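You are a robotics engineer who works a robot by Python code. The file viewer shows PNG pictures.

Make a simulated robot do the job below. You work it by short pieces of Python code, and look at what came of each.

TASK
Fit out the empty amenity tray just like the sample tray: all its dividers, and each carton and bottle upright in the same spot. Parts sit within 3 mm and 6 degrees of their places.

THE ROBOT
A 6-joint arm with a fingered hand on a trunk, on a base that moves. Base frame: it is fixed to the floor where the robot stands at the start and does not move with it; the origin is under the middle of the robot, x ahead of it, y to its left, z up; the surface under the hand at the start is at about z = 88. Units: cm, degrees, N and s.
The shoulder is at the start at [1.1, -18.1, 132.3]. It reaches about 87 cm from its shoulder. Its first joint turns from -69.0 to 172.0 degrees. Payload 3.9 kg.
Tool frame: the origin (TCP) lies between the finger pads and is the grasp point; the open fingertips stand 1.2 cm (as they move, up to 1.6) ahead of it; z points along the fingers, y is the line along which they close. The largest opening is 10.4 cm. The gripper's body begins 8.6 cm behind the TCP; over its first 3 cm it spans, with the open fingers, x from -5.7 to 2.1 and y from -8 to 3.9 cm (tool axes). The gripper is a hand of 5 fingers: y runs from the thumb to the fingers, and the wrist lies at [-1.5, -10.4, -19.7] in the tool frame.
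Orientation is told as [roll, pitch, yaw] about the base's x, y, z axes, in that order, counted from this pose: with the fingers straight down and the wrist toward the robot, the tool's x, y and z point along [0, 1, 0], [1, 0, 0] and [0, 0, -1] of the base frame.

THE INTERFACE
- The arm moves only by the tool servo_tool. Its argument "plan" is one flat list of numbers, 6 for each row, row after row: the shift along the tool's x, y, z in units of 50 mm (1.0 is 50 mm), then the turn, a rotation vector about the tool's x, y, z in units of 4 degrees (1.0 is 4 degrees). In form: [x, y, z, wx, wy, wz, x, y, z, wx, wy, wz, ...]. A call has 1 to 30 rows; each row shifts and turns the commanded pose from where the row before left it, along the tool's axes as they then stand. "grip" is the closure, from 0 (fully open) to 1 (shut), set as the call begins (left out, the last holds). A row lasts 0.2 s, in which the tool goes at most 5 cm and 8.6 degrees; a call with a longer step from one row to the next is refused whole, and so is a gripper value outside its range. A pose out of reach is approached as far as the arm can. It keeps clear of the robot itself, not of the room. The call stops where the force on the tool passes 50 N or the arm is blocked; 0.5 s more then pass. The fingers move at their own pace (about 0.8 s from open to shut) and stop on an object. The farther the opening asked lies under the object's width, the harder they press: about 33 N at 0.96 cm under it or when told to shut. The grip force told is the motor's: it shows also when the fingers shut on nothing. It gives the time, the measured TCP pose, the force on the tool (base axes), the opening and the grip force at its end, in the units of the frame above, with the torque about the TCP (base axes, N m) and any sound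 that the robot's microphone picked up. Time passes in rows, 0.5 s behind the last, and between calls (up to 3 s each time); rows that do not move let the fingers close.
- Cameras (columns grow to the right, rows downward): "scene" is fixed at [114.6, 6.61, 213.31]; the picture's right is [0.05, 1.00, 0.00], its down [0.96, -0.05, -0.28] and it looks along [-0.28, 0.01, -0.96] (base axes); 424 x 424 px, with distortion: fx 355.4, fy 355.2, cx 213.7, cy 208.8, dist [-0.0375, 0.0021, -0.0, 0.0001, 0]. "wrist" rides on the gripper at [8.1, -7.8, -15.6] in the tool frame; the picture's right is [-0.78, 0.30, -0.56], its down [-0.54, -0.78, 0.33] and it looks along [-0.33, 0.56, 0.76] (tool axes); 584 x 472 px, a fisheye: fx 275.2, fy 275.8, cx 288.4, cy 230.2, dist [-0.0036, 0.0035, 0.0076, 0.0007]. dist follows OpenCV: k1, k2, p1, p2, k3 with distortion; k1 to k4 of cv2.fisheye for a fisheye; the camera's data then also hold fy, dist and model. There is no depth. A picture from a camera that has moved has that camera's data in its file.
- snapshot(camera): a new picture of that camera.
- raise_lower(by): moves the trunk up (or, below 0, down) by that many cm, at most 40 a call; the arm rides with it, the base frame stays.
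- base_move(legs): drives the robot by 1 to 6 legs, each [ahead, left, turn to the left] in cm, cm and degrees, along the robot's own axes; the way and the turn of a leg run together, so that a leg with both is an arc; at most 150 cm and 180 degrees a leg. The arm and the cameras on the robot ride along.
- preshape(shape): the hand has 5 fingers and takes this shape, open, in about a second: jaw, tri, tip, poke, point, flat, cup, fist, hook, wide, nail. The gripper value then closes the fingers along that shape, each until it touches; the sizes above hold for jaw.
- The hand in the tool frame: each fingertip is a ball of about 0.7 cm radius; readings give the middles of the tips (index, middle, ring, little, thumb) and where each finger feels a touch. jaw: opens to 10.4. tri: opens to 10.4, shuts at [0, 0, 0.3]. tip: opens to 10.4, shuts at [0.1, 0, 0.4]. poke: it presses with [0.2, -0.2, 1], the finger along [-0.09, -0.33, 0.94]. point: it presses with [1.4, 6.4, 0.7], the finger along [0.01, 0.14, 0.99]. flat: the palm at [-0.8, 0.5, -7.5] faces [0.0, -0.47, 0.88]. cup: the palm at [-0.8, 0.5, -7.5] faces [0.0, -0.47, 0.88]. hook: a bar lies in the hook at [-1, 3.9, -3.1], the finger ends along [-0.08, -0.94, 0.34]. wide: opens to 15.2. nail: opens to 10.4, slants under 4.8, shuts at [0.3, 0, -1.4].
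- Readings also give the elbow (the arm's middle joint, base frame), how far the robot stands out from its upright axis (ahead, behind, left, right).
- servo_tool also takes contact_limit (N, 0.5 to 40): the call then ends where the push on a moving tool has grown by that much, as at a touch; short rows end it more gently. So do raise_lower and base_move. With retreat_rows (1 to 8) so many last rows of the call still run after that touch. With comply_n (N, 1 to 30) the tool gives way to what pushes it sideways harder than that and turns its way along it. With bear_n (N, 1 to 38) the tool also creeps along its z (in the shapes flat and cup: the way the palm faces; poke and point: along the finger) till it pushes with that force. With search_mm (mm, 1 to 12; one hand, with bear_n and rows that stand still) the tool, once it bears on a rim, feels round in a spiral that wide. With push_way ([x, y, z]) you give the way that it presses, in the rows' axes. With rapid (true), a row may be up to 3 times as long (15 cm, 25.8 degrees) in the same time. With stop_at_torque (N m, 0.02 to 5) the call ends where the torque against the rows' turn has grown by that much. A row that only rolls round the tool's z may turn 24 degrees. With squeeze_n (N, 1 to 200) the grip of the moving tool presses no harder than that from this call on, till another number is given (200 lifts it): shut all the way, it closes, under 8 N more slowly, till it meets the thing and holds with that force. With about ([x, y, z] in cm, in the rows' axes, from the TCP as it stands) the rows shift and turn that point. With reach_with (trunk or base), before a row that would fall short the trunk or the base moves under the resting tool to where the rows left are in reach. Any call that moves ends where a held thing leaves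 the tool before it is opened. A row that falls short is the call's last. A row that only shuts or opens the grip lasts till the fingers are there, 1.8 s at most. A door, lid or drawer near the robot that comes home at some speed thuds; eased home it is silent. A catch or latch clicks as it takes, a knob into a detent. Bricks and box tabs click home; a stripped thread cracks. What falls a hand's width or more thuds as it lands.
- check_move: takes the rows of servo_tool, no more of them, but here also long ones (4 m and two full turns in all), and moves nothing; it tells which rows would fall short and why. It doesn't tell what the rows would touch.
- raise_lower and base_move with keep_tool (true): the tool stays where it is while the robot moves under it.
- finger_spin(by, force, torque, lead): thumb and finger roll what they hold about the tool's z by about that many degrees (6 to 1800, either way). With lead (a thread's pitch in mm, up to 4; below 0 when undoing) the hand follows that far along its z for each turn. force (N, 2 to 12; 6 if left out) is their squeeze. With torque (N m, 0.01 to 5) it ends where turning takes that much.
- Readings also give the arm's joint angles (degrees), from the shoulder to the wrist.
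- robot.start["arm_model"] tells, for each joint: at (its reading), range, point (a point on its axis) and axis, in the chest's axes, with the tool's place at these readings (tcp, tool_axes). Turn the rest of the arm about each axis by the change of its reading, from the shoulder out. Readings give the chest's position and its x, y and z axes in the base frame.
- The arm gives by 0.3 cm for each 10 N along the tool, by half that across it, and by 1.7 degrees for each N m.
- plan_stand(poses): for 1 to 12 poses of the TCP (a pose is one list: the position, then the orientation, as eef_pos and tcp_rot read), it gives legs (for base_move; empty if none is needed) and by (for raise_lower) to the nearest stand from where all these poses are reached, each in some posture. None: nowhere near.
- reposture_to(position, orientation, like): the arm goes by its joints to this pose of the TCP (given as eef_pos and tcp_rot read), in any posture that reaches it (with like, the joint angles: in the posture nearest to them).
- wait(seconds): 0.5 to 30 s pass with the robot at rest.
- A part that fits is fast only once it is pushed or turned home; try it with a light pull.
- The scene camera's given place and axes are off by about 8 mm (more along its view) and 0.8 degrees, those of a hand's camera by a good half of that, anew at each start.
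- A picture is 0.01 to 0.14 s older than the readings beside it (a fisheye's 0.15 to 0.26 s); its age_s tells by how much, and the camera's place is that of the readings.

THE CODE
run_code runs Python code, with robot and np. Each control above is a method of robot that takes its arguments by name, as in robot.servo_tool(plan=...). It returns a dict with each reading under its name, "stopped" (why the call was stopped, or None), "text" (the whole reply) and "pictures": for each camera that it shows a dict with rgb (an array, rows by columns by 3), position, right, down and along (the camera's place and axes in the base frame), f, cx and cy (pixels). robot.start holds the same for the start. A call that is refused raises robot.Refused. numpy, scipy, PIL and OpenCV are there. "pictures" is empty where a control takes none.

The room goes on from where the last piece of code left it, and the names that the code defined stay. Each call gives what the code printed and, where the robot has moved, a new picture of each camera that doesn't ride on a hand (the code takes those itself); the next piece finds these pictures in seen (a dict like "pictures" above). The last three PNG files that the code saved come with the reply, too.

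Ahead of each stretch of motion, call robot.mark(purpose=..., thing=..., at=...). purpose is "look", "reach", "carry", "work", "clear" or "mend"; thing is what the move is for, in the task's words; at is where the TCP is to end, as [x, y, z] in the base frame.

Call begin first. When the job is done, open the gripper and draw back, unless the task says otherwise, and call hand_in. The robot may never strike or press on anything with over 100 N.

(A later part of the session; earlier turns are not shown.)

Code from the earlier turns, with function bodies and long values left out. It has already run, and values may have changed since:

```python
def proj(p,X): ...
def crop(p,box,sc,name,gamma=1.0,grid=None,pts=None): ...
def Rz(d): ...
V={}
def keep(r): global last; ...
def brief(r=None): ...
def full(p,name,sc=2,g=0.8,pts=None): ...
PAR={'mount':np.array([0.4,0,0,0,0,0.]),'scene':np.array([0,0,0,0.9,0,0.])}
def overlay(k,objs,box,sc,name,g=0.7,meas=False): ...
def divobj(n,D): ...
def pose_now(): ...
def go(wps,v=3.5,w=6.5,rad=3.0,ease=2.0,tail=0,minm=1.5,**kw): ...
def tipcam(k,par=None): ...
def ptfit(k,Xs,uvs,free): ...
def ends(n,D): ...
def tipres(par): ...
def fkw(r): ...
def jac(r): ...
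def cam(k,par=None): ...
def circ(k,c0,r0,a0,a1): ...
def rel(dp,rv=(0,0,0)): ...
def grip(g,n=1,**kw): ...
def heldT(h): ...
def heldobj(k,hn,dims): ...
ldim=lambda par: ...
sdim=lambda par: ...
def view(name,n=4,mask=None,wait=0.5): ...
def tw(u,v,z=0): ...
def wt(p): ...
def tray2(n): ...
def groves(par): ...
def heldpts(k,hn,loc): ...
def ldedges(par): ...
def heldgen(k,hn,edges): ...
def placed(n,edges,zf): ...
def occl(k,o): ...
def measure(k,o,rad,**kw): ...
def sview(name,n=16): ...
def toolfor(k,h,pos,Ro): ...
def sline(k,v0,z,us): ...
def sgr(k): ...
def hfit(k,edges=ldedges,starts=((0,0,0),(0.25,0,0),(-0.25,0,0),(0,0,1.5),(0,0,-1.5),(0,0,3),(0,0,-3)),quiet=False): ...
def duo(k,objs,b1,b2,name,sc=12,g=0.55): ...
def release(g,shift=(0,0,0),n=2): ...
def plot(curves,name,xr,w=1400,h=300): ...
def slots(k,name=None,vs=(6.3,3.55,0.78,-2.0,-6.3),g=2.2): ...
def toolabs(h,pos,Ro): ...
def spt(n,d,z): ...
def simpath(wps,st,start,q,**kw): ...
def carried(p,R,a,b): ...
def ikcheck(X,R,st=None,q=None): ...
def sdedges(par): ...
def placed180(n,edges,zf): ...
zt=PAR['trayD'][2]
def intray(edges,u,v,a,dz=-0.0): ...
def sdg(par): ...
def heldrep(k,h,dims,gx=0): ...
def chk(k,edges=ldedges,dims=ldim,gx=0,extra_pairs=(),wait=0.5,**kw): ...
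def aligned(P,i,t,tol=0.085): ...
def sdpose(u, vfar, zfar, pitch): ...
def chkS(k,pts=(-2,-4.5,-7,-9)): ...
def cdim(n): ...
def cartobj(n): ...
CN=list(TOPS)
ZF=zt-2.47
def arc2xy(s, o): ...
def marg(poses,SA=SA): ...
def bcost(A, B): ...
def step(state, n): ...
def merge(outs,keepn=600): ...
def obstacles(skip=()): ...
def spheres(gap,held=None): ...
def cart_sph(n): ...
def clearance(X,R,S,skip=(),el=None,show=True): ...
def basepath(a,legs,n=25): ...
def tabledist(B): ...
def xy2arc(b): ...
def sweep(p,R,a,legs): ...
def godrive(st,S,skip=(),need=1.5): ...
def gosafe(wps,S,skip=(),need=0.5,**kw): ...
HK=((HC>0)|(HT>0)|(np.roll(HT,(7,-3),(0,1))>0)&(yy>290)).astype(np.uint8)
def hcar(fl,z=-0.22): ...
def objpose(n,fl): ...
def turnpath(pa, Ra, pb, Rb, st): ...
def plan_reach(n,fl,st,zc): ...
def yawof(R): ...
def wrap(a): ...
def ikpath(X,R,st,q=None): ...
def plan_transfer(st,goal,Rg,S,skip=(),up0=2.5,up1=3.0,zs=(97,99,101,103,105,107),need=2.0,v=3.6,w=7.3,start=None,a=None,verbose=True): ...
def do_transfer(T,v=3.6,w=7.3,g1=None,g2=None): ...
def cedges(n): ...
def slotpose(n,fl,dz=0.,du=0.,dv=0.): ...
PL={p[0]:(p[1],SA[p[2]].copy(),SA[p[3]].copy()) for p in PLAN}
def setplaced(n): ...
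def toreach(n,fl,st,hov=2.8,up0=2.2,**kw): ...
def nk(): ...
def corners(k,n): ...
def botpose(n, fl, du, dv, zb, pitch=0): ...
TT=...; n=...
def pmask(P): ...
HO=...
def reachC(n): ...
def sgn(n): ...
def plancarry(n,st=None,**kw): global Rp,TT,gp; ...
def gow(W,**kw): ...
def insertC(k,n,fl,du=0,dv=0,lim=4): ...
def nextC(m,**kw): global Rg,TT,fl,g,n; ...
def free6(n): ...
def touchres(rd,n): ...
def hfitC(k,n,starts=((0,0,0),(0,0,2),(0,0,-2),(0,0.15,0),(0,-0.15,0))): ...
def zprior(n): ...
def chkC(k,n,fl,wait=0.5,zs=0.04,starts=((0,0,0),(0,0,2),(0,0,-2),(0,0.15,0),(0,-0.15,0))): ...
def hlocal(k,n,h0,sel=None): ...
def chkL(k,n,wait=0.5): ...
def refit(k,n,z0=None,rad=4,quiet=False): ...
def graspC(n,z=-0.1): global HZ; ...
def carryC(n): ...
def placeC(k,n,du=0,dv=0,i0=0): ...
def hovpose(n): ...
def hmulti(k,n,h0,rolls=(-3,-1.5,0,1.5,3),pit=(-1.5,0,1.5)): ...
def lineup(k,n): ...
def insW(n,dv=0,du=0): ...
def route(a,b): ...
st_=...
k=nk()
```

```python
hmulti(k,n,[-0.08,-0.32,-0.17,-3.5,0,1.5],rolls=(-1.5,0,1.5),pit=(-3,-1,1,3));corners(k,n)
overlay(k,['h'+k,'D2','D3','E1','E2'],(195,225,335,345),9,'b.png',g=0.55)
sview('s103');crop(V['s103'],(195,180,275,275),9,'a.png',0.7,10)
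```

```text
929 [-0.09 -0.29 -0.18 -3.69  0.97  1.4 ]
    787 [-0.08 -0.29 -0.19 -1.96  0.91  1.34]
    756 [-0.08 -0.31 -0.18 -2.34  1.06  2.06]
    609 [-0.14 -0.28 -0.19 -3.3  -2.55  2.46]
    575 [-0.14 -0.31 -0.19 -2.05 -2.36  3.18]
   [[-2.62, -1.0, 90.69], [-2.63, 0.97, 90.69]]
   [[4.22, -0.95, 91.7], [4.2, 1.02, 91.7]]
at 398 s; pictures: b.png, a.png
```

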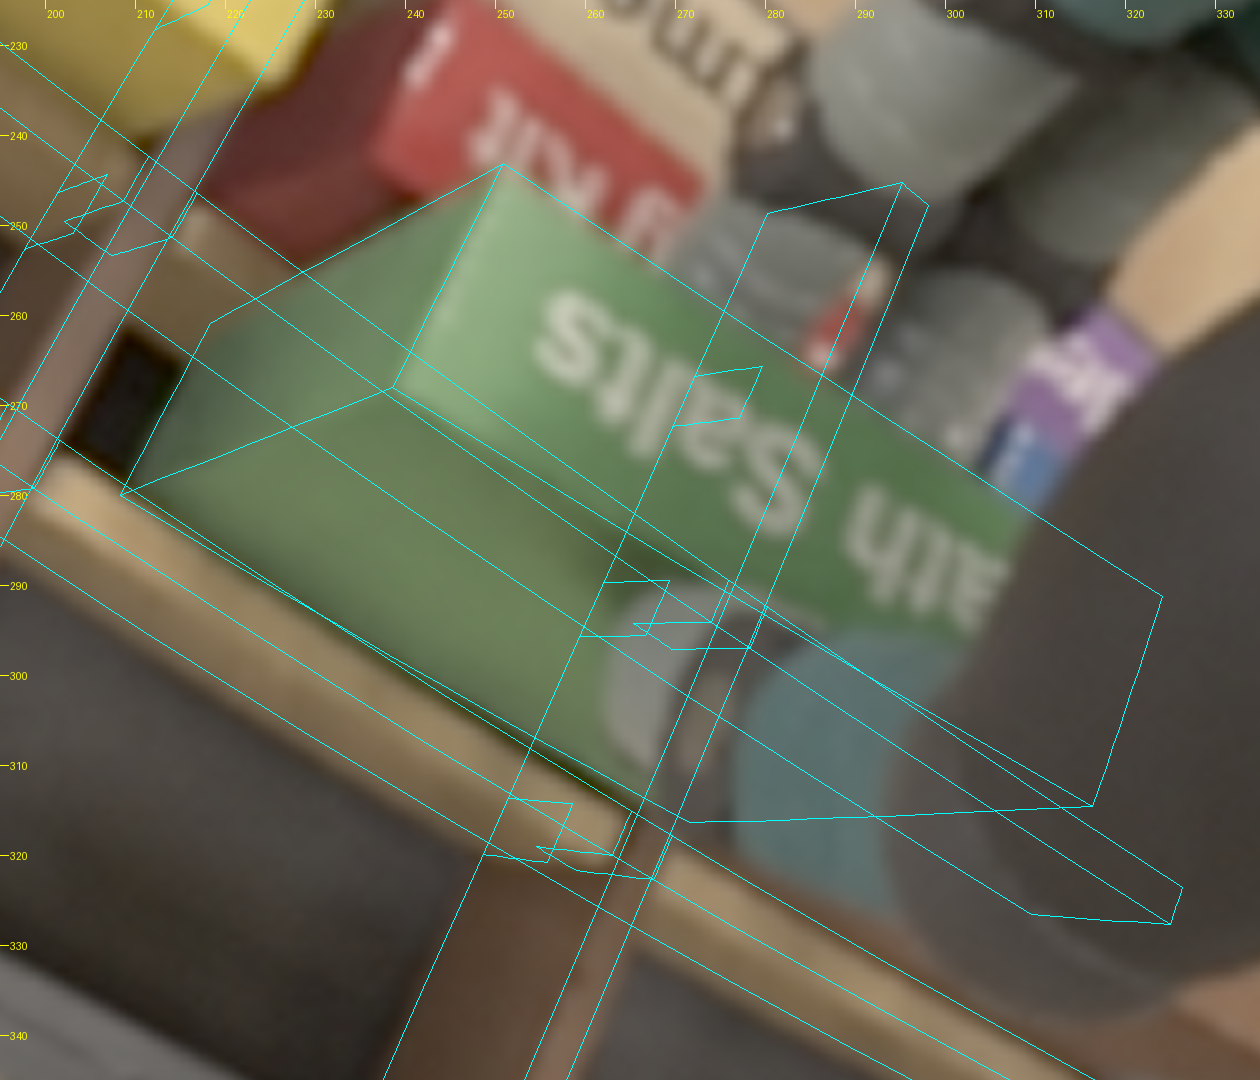

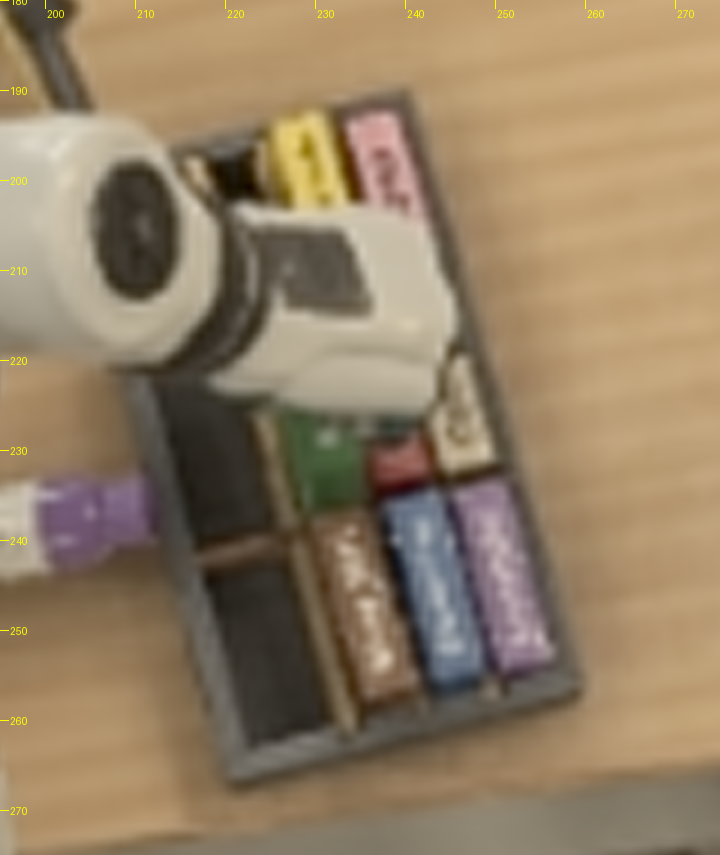

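```python
st_=[(0.45,-0.03,91.42,8),(0.1,-0.03,91.45,7.5),(-0.12,-0.03,91.45,7),(-0.13,-0.03,91.2,5.5),(-0.12,-0.03,90.9,3.5),(-0.08,-0.03,90.55,1.7),(-0.04,-0.03,90.1,0.5),(0,-0.03,89.6,0),(0,-0.03,ZF+0.15,0)]
r=gow([toolfor(k,PAR['h'],*botpose(n,0,a,dv,z,p)) for a,dv,z,p in st_],contact_limit=4)
k=nk();b_,e=chkL(k,n);hmulti(k,n,PAR['h'],rolls=(-1.5,0,1.5),pit=(-3,0,3));corners(k,n)
overlay(k,['h'+k],(195,225,315,325),10,'b.png',g=0.55)
```

```text
t 399.9 pos [83.91, 13.43, 95.49] rot [-0.5, 3.7, 103.0] F [-0.4, 0.0, 0.5] M [0.01, 0.01, -0.02] gap 1.4 gf 10.1 q [31.6, -1.1, 0.0, 72.7, -33.4, -94.4, 69.6] base [137.05, -20.03, 177.8]  
   margin 16 off [-0.03  0.02 -0.09]
w104 local h [-0.09 -0.28 -0.19 -2.32  1.55  1.41] n 114 mad 0.18 892
  view [ 0.1  -0.09  0.12  0.07  0.12  0.1 ] 445 mad 0.20 F [-1.4, -0.28, 1.46]
  top [-0.03 -0.06 95.87] bottom [-0.15 -0.21 89.24] tilt about u,v / yaw [-1.3  1.  -0. ]
   [[-3.6, -1.2, 89.32], [-3.6, 0.77, 89.27]]
   [[3.31, -1.2, 89.2], [3.31, 0.77, 89.15]]
    966 [-0.07 -0.27 -0.18 -2.29  3.3   0.54]
    874 [-0.09 -0.27 -0.19 -2.25  1.47  1.36]
    867 [-0.13 -0.28 -0.19 -2.22 -0.87  2.55]
    567 [-0.11 -0.28 -0.18 -4.87  0.83  1.98]
   [[-3.81, -1.25, 89.43], [-3.84, 0.72, 89.38]]
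   [[3.09, -1.15, 89.09], [3.06, 0.82, 89.04]]
at 400 s; pictures: scene, b.png
```

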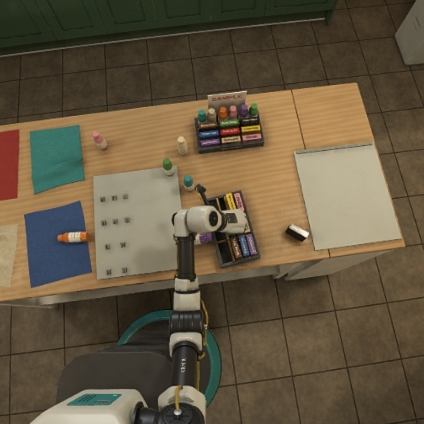

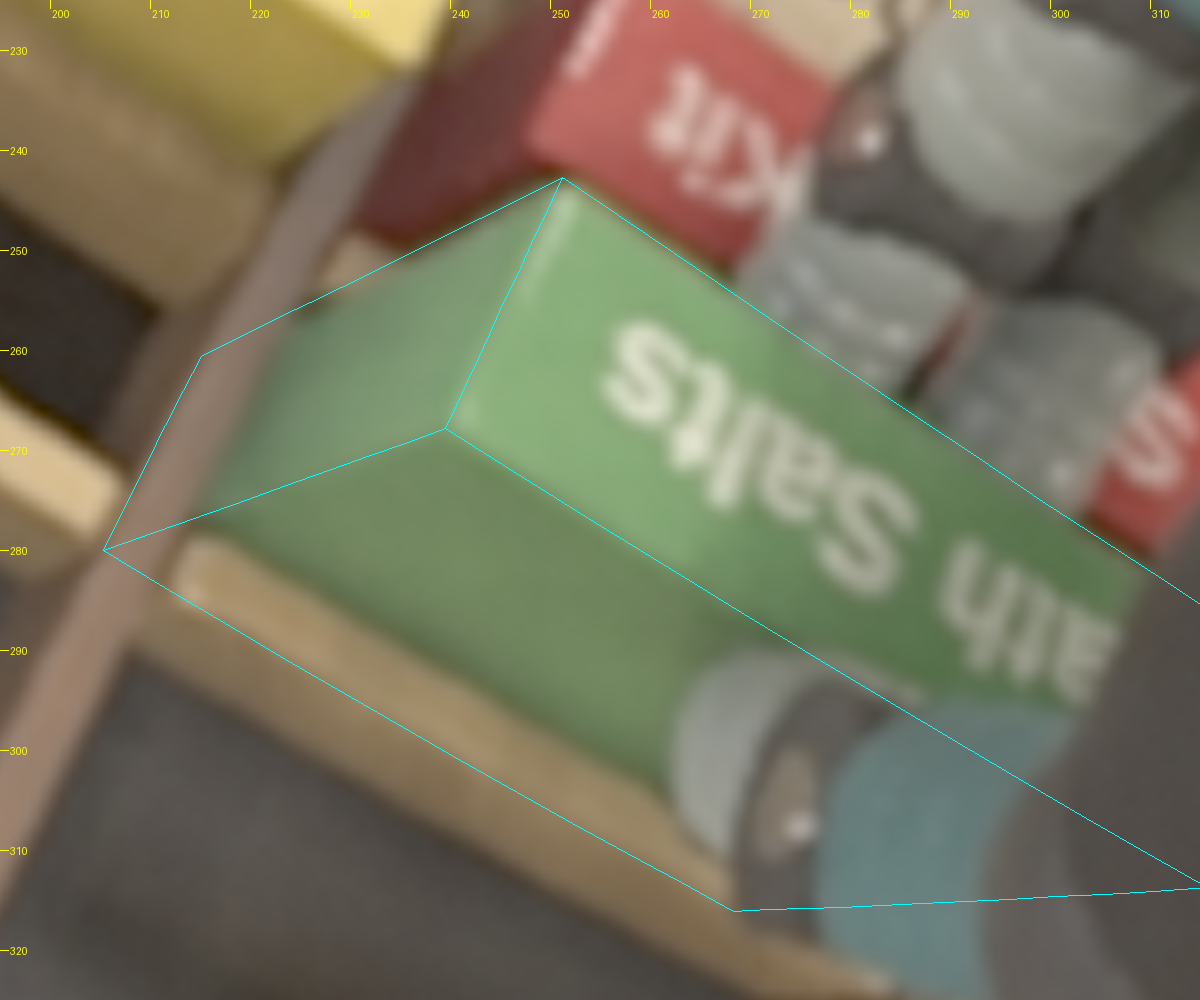

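```python
robot.mark(purpose='clear',thing=n+' carton',at=[float(x) for x in pose_now()[0]+[0,0,3]])
r=keep(robot.servo_tool(plan=[0.]*6+[0,0,-0.06,0,0,0],grip=0.73));brief();print(r.get('touch'));setplaced(n)
k=nk();view(k,mask=HO,wait=0);overlay(k,[m for m in CN if np.abs(wt(np.r_[PAR[m][:2],0])[:2]).max()<11]+['tray'],(120,170,380,380),4,'c.png')
nextC('black')
def hovpose(n): s=sgn(n);return botpose(n,PL[n][0],-s*0.13,-0.05,ZF+5.25+1.1,-s*6.5)
if reachC(n):
    graspC(n,-0.17);plancarry(n)
    W=[toolabs(PAR['h'],*w) for w in insW(n)];print(ikpath(np.array([x for x,r in W]),np.array([r for x,r in W]),TT[5])[1].round(0))
```

```text
t 402.0 pos [83.9, 13.25, 95.88] rot [-0.5, 3.7, 103.0] F [0.0, -2.5, 2.0] M [-0.02, 0.01, 0.02] gap 3.02 gf 0.1 q [31.7, -1.1, 0.0, 72.9, -33.5, -94.7, 69.4] base [137.06, -20.03, 177.8]  
[[0.5, 2.36, 1.14], [-0.93, 2.41, 1.11], None, None, None]
   transfer z,t,fw,margin,clear,rows (101, 0.5, 0, 17, 3.2, 0, 11) legs []
[(array([83.9, 13.3, 99.5]), array([ -1.,   4., 103.])), (array([ 85.4,  25. , 101. ]), array([  0.,   0., 125.])), (array([87. , 36.6, 99.5]), array([  0.,   0., 146.])), (array([87. , 36.6, 97.4]), array([  0.,   0., 146.]))]
t 404.6 pos [86.99, 36.6, 97.4] rot [0.0, 0.0, 146.3] F [-0.5, 0.7, 0.0] M [0.01, -0.01, 0.02] gap 3.96 gf 0.0 q [21.5, 38.0, 0.0, 78.3, 20.2, -68.2, 25.6] base [137.05, -20.03, 177.8]  
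   rows 11 margin 17 off [ 0.02 -0.01 -0.04] [0.   0.   0.02]
   black [ 86.99  36.57 234.85  88.12] d [-0.   -0.03 -1.43 -0.11] n 139 good 94 mad 0.38
   clear [(5.2, 'table', 0, 9), (5.3, 'mat2', 0, 1), (12.0, 'tray', 0, 10)]
t 406.8 pos [87.06, 36.55, 94.71] rot [0.0, 0.1, 145.1] F [0.3, 0.6, -0.5] M [0.01, 0.01, -0.01] gap 3.96 gf 0.1 q [21.2, 35.8, 0.0, 74.6, 17.8, -64.7, 26.0] base [137.05, -20.02, 177.8]  
   rows 5 margin 43 off [ 0.1  -0.03  0.12] [-0.06 -0.08  0.25]
   black [ 86.97  36.68 235.12  88.12] d [-0.02  0.11  0.27  0.  ] n 146 good 116 mad 0.29
top centre in tool [-0.03  0.07  0.02]
t 409.0 pos [87.06, 36.54, 94.72] rot [0.0, 0.1, 145.1] F [0.2, 0.3, -0.2] M [-0.02, 0.01, -0.02] gap 1.49 gf 10.1 q [21.2, 35.8, 0.0, 74.6, 17.8, -64.7, 26.0] base [137.05, -20.02, 177.8]  
   tips [[0.91, 1.35, 0.34], [-0.89, 1.38, 0.39], [-2.56, -0.71, -5.92], [-3.57, -0.75, -6.5], [0.03, -1.72, 0.25]] ['touch: [[0.95, 0.78, 0.39], [-0.88, 0.77, 0.35], -, -, [0.02, -1.21, 0.28]]']
zprior -0.02
w108 h [-0.02 -0.19 -0.05 -0.14  0.08  2.91] n 133 mad 0.20 [1049, 1049, 1049, 1049, 1049] touch res [-1.   0.5 -2. ]
   transfer z,t,fw,margin,clear,rows (106, 0.5, 0, 18, 2.8, 0, 13) legs []
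[(array([ 87. ,  36.6, 104.5]), array([  0.,   0., 145.])), (array([ 81.4,  24.1, 106. ]), array([  0.,   0., 125.])), (array([ 75.8,  11.6, 104.5]), array([ -7.,   0., 104.])), (array([ 75.8,  11.6, 101.9]), array([ -7.,   0., 104.]))]
[17. 17. 16. 16. 17. 19. 19. 19. 20. 20.]
at 410 s; pictures: scene, c.png, a.png, b.png
```

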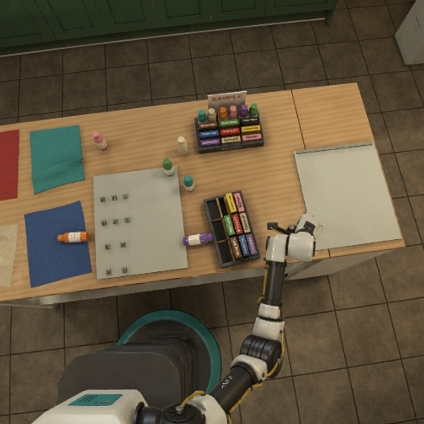

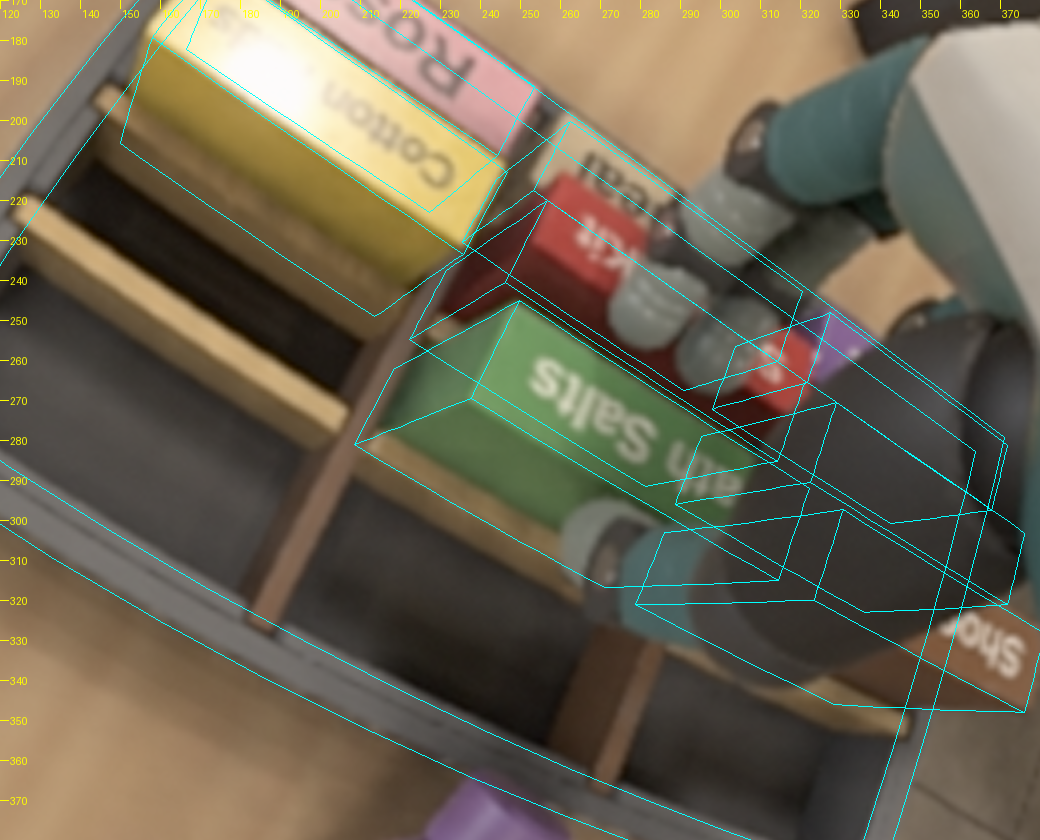

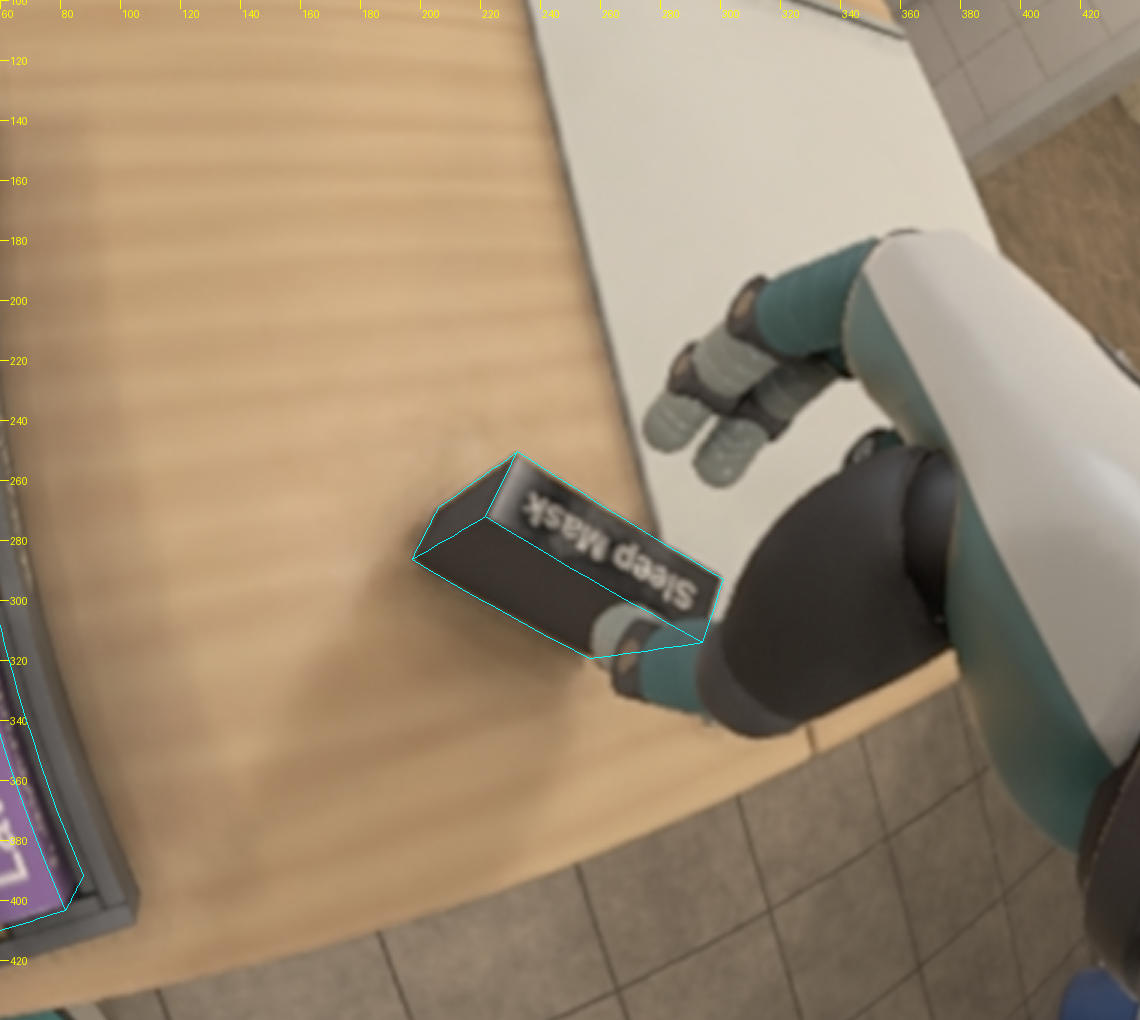

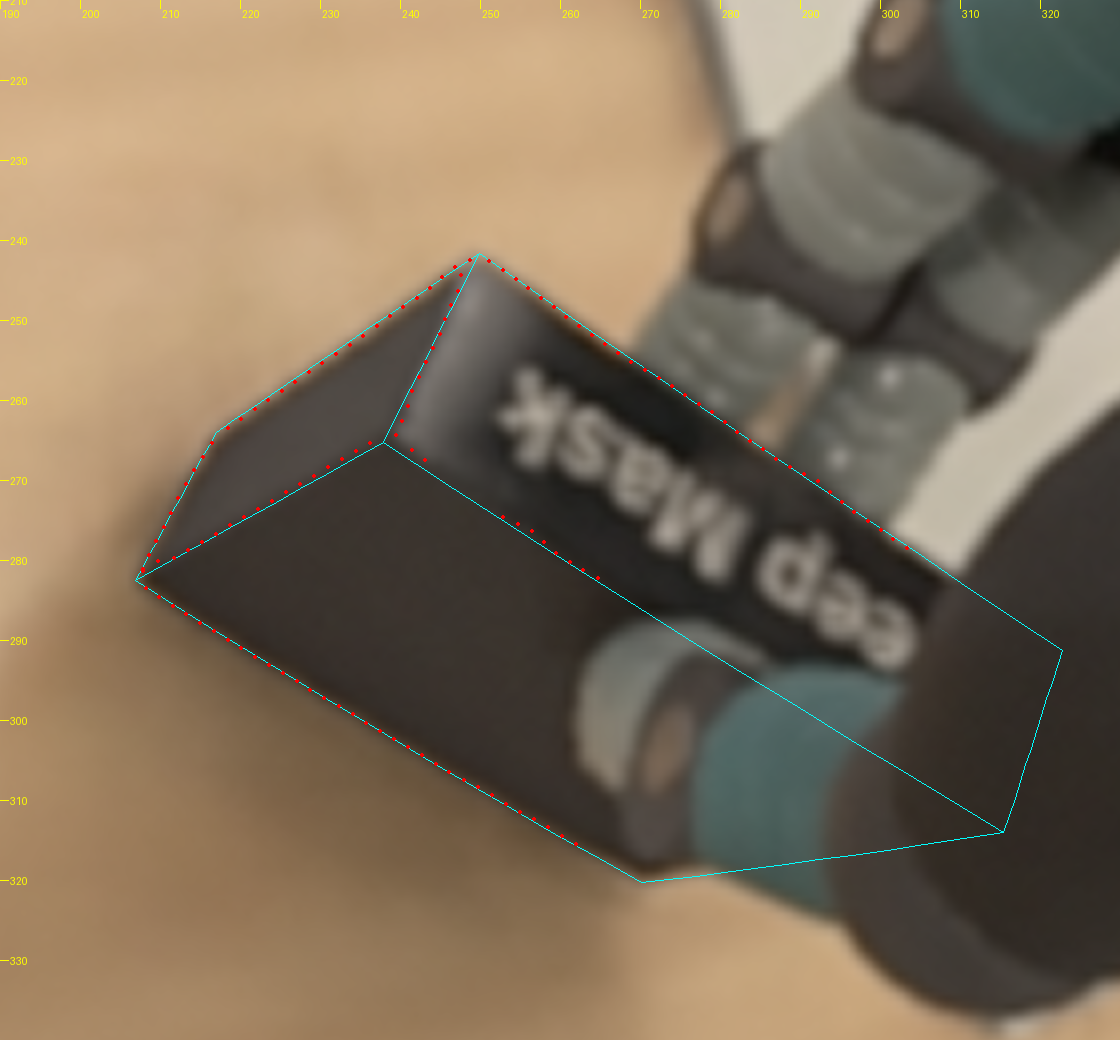

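```python
k=carryC(n)
hmulti(k,n,PAR['h'],rolls=(-2,0,2),pit=(-2,0,2));corners(k,n);overlay(k,['h'+k,'red','green','yellow','cream','pink','brown'],(170,190,380,380),6,'b.png',g=0.5)
```

```text
t 412.6 pos [75.65, 11.36, 101.85] rot [-6.5, 0.2, 104.4] F [0.5, -0.1, -0.2] M [0.02, 0.01, 0.01] gap 1.36 gf 9.7 q [53.6, -4.5, 0.0, 42.4, -39.9, -92.0, 71.9] base [137.05, -20.02, 177.8]  
   rows 13 margin 18 off [-0.11 -0.2  -0.09] [ 0.24  0.13 -0.06]
w109 local h [-0.02 -0.15 -0.02  0.76  1.04  2.41] n 133 mad 0.25 858
  view [ 0.23 -0.1  -0.05  0.   -0.   -0.05] 311 mad 0.25 F [0.23, 0.01, -0.05]
  top [ -0.66  -0.2  101.81] bottom [-0.02 -0.29 95.2 ] tilt about u,v / yaw [-0.8 -5.5  0.4]
   [[-3.45, -1.31, 94.88], [-3.46, 0.67, 94.85]]
   [[3.43, -1.25, 95.55], [3.41, 0.72, 95.52]]
    846 [-0.02 -0.14 -0.01  0.8   1.01  2.35]
    727 [-0.02 -0.14 -0.02  0.75  1.74  1.96]
   [[-3.45, -1.31, 94.88], [-3.46, 0.66, 94.85]]
   [[3.43, -1.25, 95.54], [3.41, 0.72, 95.51]]
at 413 s; pictures: scene, a.png, b.png
```

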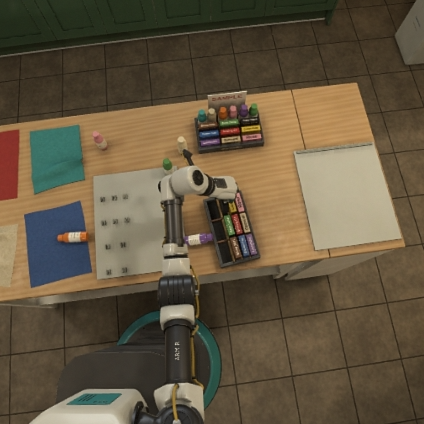

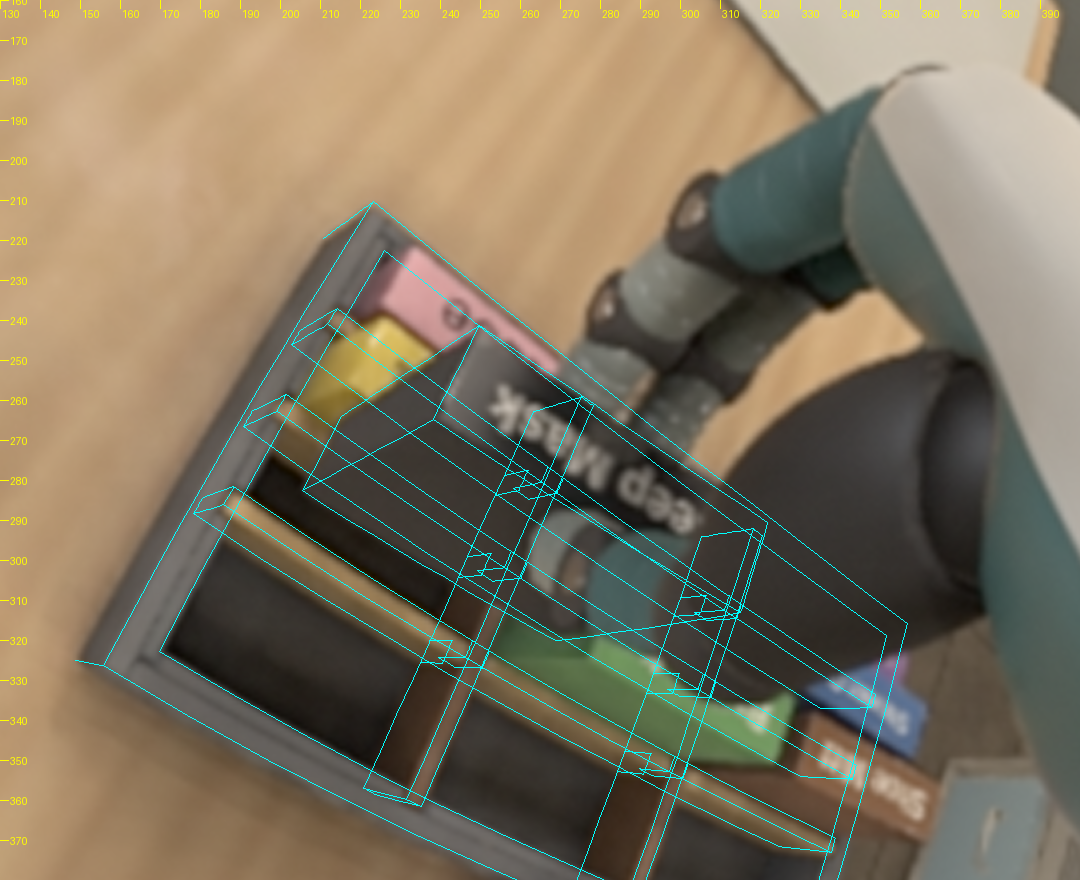

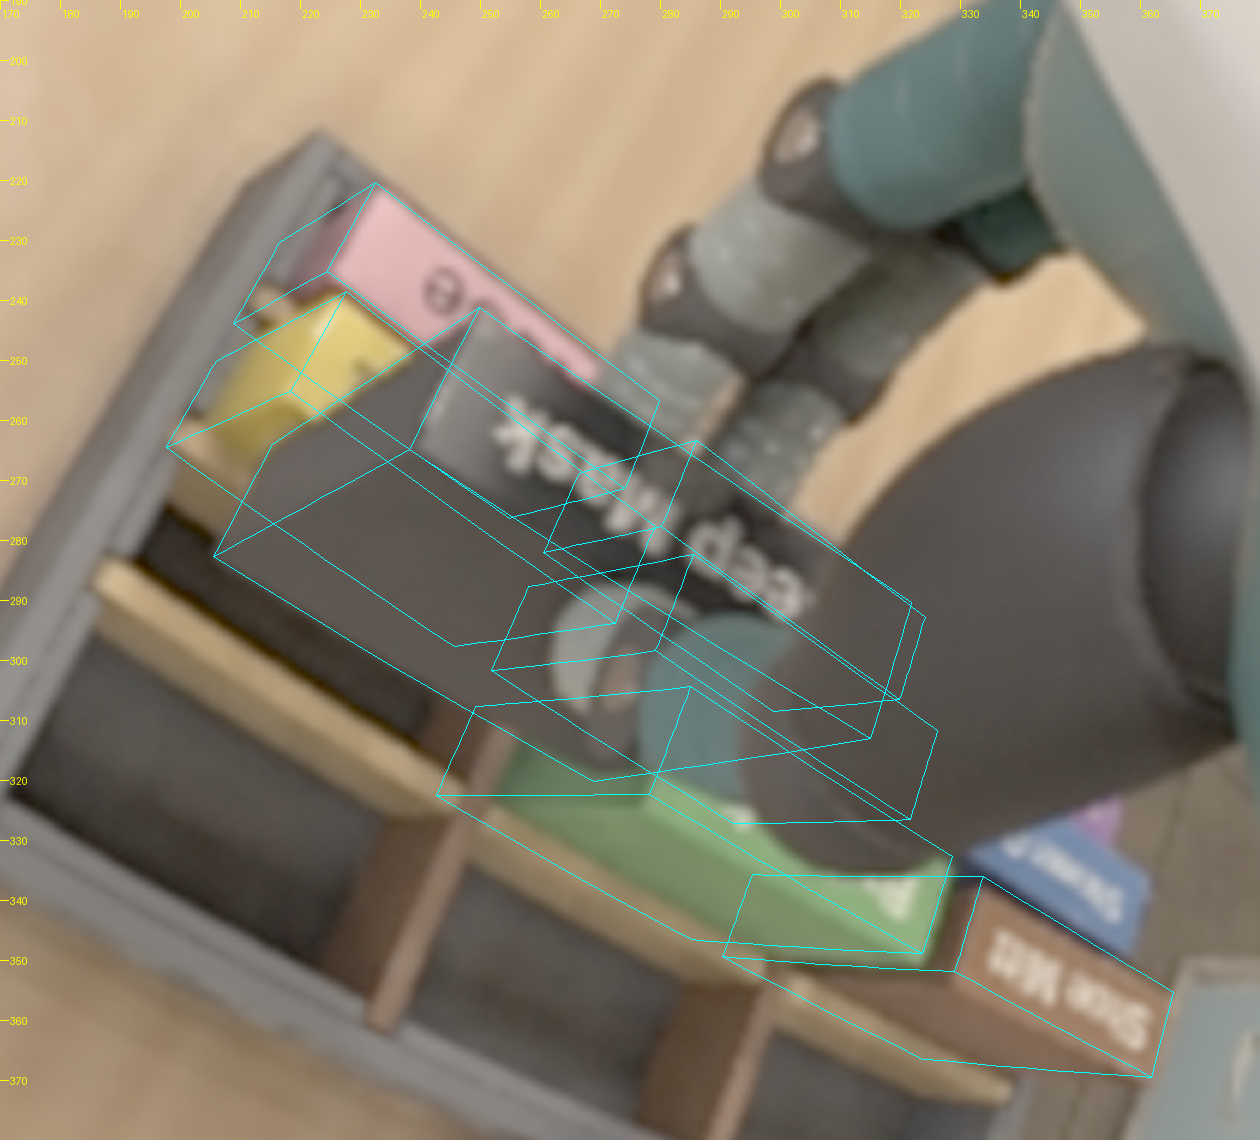

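```python
W=[botpose(n,0,0.13,-0.04,z,6.5) for z in (94.8,93.9,93.0,zt+0.75)]
r=gow([toolfor(k,PAR['h'],*w) for w in W],contact_limit=4);k=nk();b_,e=chkL(k,n)
hmulti(k,n,PAR['h'],rolls=(-1.5,0,1.5),pit=(-2,0,2));corners(k,n)
overlay(k,['h'+k,'D2','D3'],(185,225,305,325),10,'b.png',g=0.42)
```

```text
t 414.7 pos [75.59, 11.56, 98.81] rot [-7.8, -0.4, 103.9] F [0.3, -0.2, -0.5] M [0.0, -0.03, 0.02] gap 1.36 gf 10.1 q [54.6, -4.4, 0.0, 34.5, -40.7, -87.8, 76.0] base [137.05, -20.02, 177.8]  
   margin 10 off [ 0.05 -0.06 -0.09]
w110 local h [-0.01 -0.16 -0.03  0.78  1.52  2.07] n 124 mad 0.21 911
  view [ 0.09 -0.09  0.03  0.05  0.05  0.01] 324 mad 0.28 F [-0.01, -0.07, -0.48]
  top [-0.75 -0.05 98.97] bottom [-0.03 -0.06 92.37] tilt about u,v / yaw [-0.1 -6.2  0.2]
   [[-3.46, -1.06, 92.0], [-3.47, 0.91, 91.99]]
   [[3.41, -1.03, 92.75], [3.4, 0.94, 92.74]]
    896 [-0.   -0.16 -0.03  0.8   1.51  2.08]
    865 [ 0.05 -0.15 -0.03  0.73  4.44  0.95]
    677 [ 0.   -0.15 -0.04  4.09  1.72  2.72]
   [[-3.47, -1.06, 92.0], [-3.47, 0.91, 91.99]]
   [[3.4, -1.03, 92.75], [3.4, 0.94, 92.74]]
at 415 s; pictures: scene, b.png
```

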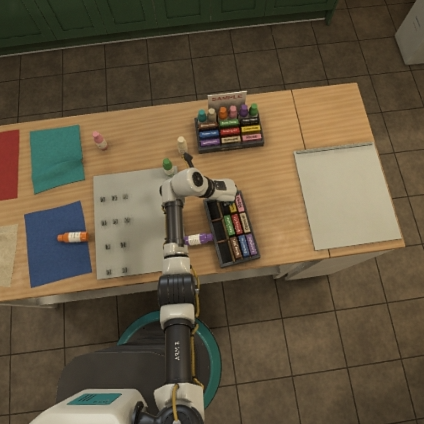

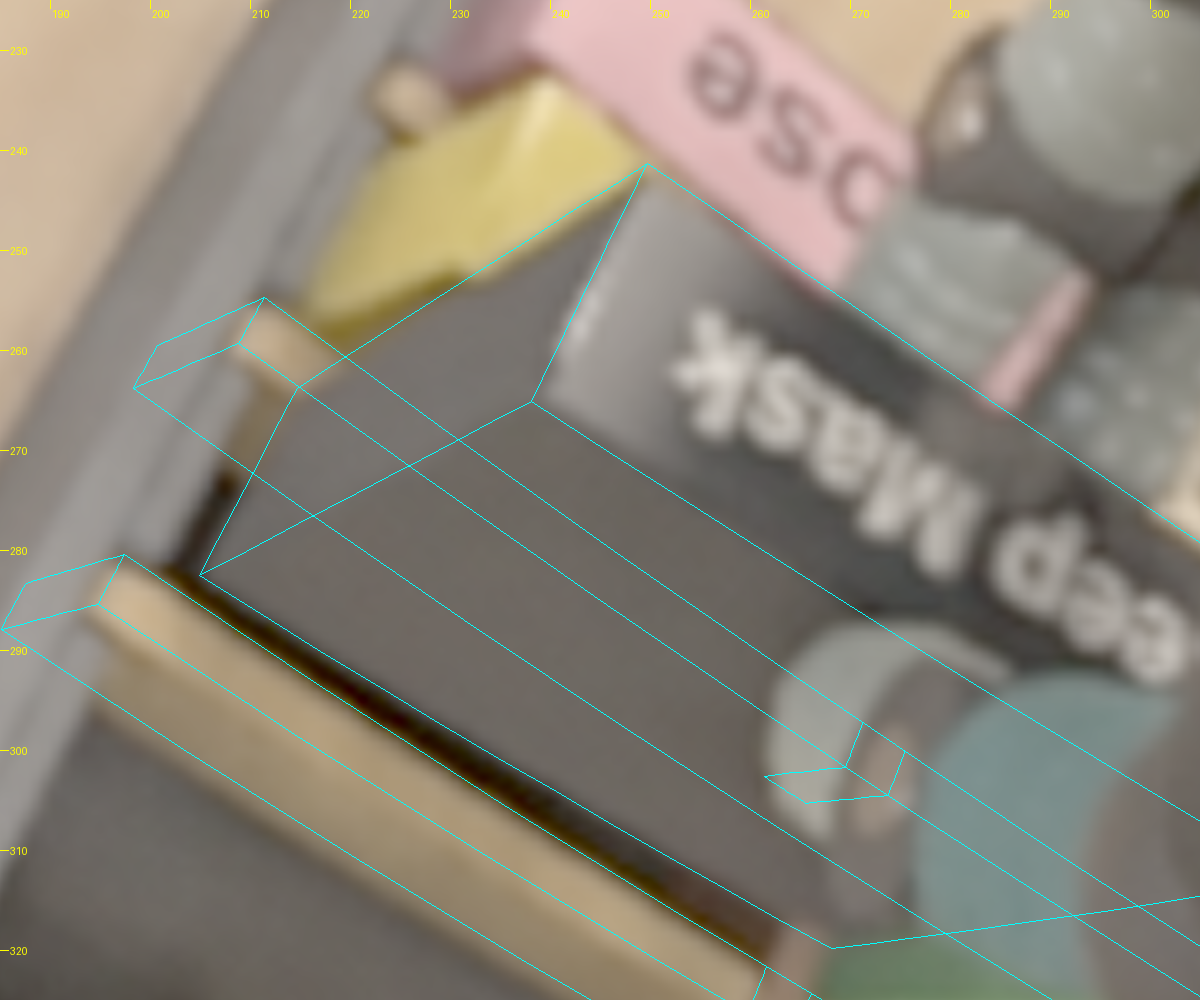

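```python
st_=[(0.13,zt+0.65,6.5),(0.13,zt+0.4,6.5),(0.13,zt+0.1,6.5),(0.08,zt-0.1,6.5),(-0.08,zt-0.12,6.3),(-0.17,zt-0.15,6),(-0.17,zt-0.45,4.5),(-0.13,zt-0.8,2.8),(-0.08,zt-1.3,1),(-0.02,zt-1.85,0),(0,ZF+0.1,0)]
r=gow([toolfor(k,PAR['h'],*botpose(n,0,a,-0.06,z,p)) for a,z,p in st_],contact_limit=4)
k=nk();b_,e=chkL(k,n)
overlay(k,['h'+k],(185,225,305,325),10,'b.png',g=0.42)
```

```text
t 417.9 pos [76.27, 11.7, 95.79] rot [-1.2, -0.8, 103.4] F [0.4, 0.7, 0.2] M [0.01, 0.0, 0.0] gap 1.36 gf 9.6 q [46.2, -4.0, 0.0, 44.6, -40.1, -83.8, 78.6] base [137.05, -20.02, 177.8]  
   margin 6 off [-0.04 -0.02  0.06]
w111 local h [-0.   -0.16 -0.03  0.59  1.87  1.69] n 119 mad 0.19 868
  view [ 0.12 -0.07 -0.06  0.02  0.03  0.03] 357 mad 0.18 F [0.02, 0.34, 0.16]
  top [ 0.01  0.01 95.71] bottom [-0.06  0.03 89.08] tilt about u,v / yaw [0.2 0.6 0.2]
   [[-3.51, -0.97, 89.11], [-3.52, 1.0, 89.12]]
   [[3.4, -0.94, 89.04], [3.39, 1.03, 89.04]]
at 418 s; pictures: scene, b.png
```

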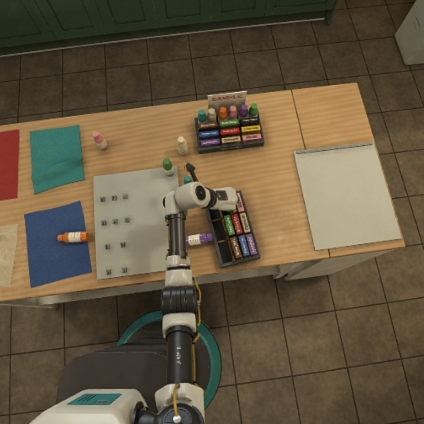

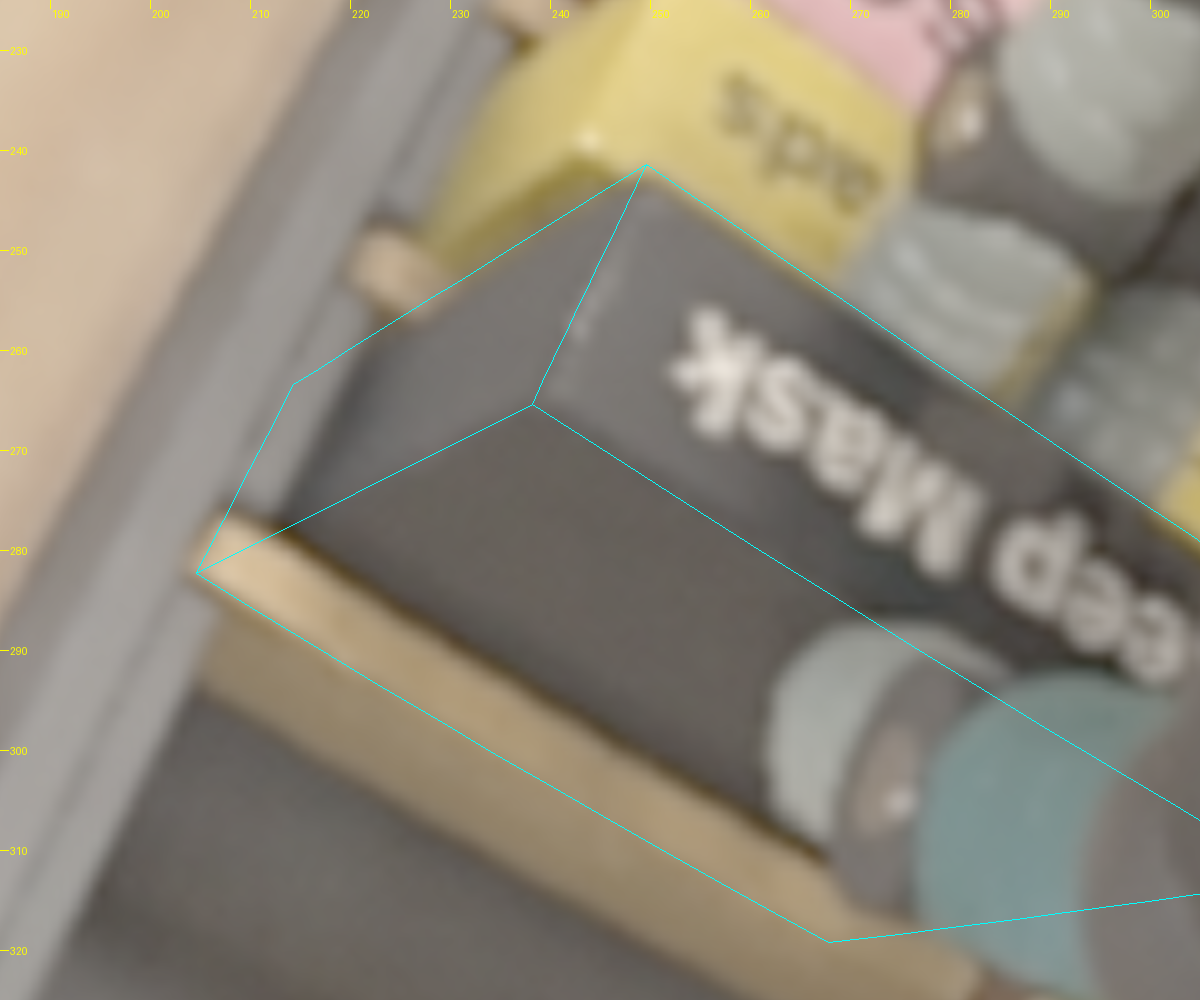

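```python
robot.mark(purpose='clear',thing=n+' carton',at=[float(x) for x in pose_now()[0]+[0,0,3]])
r=keep(robot.servo_tool(plan=[0,0,-0.02,0,0,0]+[0,0,-0.08,0,0,0],grip=0.75));brief();print(r.get('touch'));setplaced(n)
k=nk();view(k,mask=HO,wait=0);full(V[k],'a.png')
# which stored views show the sample's bottle row, and how large
def sw(u,v,z): x,y,a=PAR['samp'];return Rz(a)@[u,v,0]+[x,y,z]
for kk in V:
    c=cam(kk)
    if c['model']!='fisheye': continue
    o=[]
    for u in(9.7,0,-9.7):
        X=sw(u,-4.16,97);uv=proj(c,X)[0];ok=(20<uv[0]<564)&(20<uv[1]<452) and not (V[kk]['mask']|HK)[int(uv[1]),int(uv[0])]
        o.append(int(np.linalg.norm(X-c['position'])) if ok else 0)
    if any(o) and min(x for x in o if x)<55: print(kk,o,(Rz(PAR['samp'][2]).T@(c['position']-sw(0,0,0))).round(0))
```

```text
t 419.9 pos [76.43, 11.76, 96.17] rot [-1.2, -0.8, 103.3] F [-1.3, -0.3, 0.7] M [0.03, 0.02, 0.0] gap 2.64 gf 0.1 q [46.3, -4.0, 0.0, 45.4, -40.1, -84.5, 78.1] base [137.05, -20.02, 177.8]  
None
w1 [44, 51, 0] [ 42.  -2. 127.]
w2 [31, 35, 41] [ 20.  -5. 127.]
w3 [0, 30, 30] [ -5.  -9. 127.]
w10 [0, 0, 54] [  1.  40. 127.]
w11 [51, 0, 0] [ 27.  34. 127.]
t0 [50, 52, 56] [ 16.  44. 109.]
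t1 [50, 52, 56] [ 16.  44. 109.]
t2 [50, 52, 56] [ 16.  44. 109.]
t3 [50, 52, 56] [ 16.  44. 109.]
t4 [50, 52, 56] [ 16.  44. 109.]
t5 [50, 52, 56] [ 16.  44. 109.]
t6 [50, 52, 56] [ 16.  44. 109.]
w35 [50, 52, 56] [ 17.  44. 110.]
w36 [50, 52, 56] [ 17.  44. 109.]
w37 [50, 52, 56] [ 16.  45. 109.]
t7 [50, 52, 56] [ 16.  44. 109.]
t8 [50, 52, 56] [ 16.  44. 109.]
t9 [50, 52, 56] [ 16.  45. 109.]
w38 [50, 52, 56] [ 17.  44. 108.]
w39 [49, 51, 55] [ 15.  44. 109.]
w40 [49, 51, 54] [ 15.  44. 108.]
w41 [50, 52, 55] [ 15.  44. 112.]
w47 [54, 48, 42] [-32.  29. 112.]
w48 [0, 52, 45] [-38.  29. 111.]
w49 [0, 51, 45] [-38.  29. 109.]
w50 [0, 51, 45] [-38.  29. 109.]
w95 [59, 50, 41] [-47.   2. 113.]
w96 [58, 49, 40] [-47.   2. 111.]
w97 [58, 49, 40] [-47.   3. 111.]
at 420 s; pictures: scene, a.png
```

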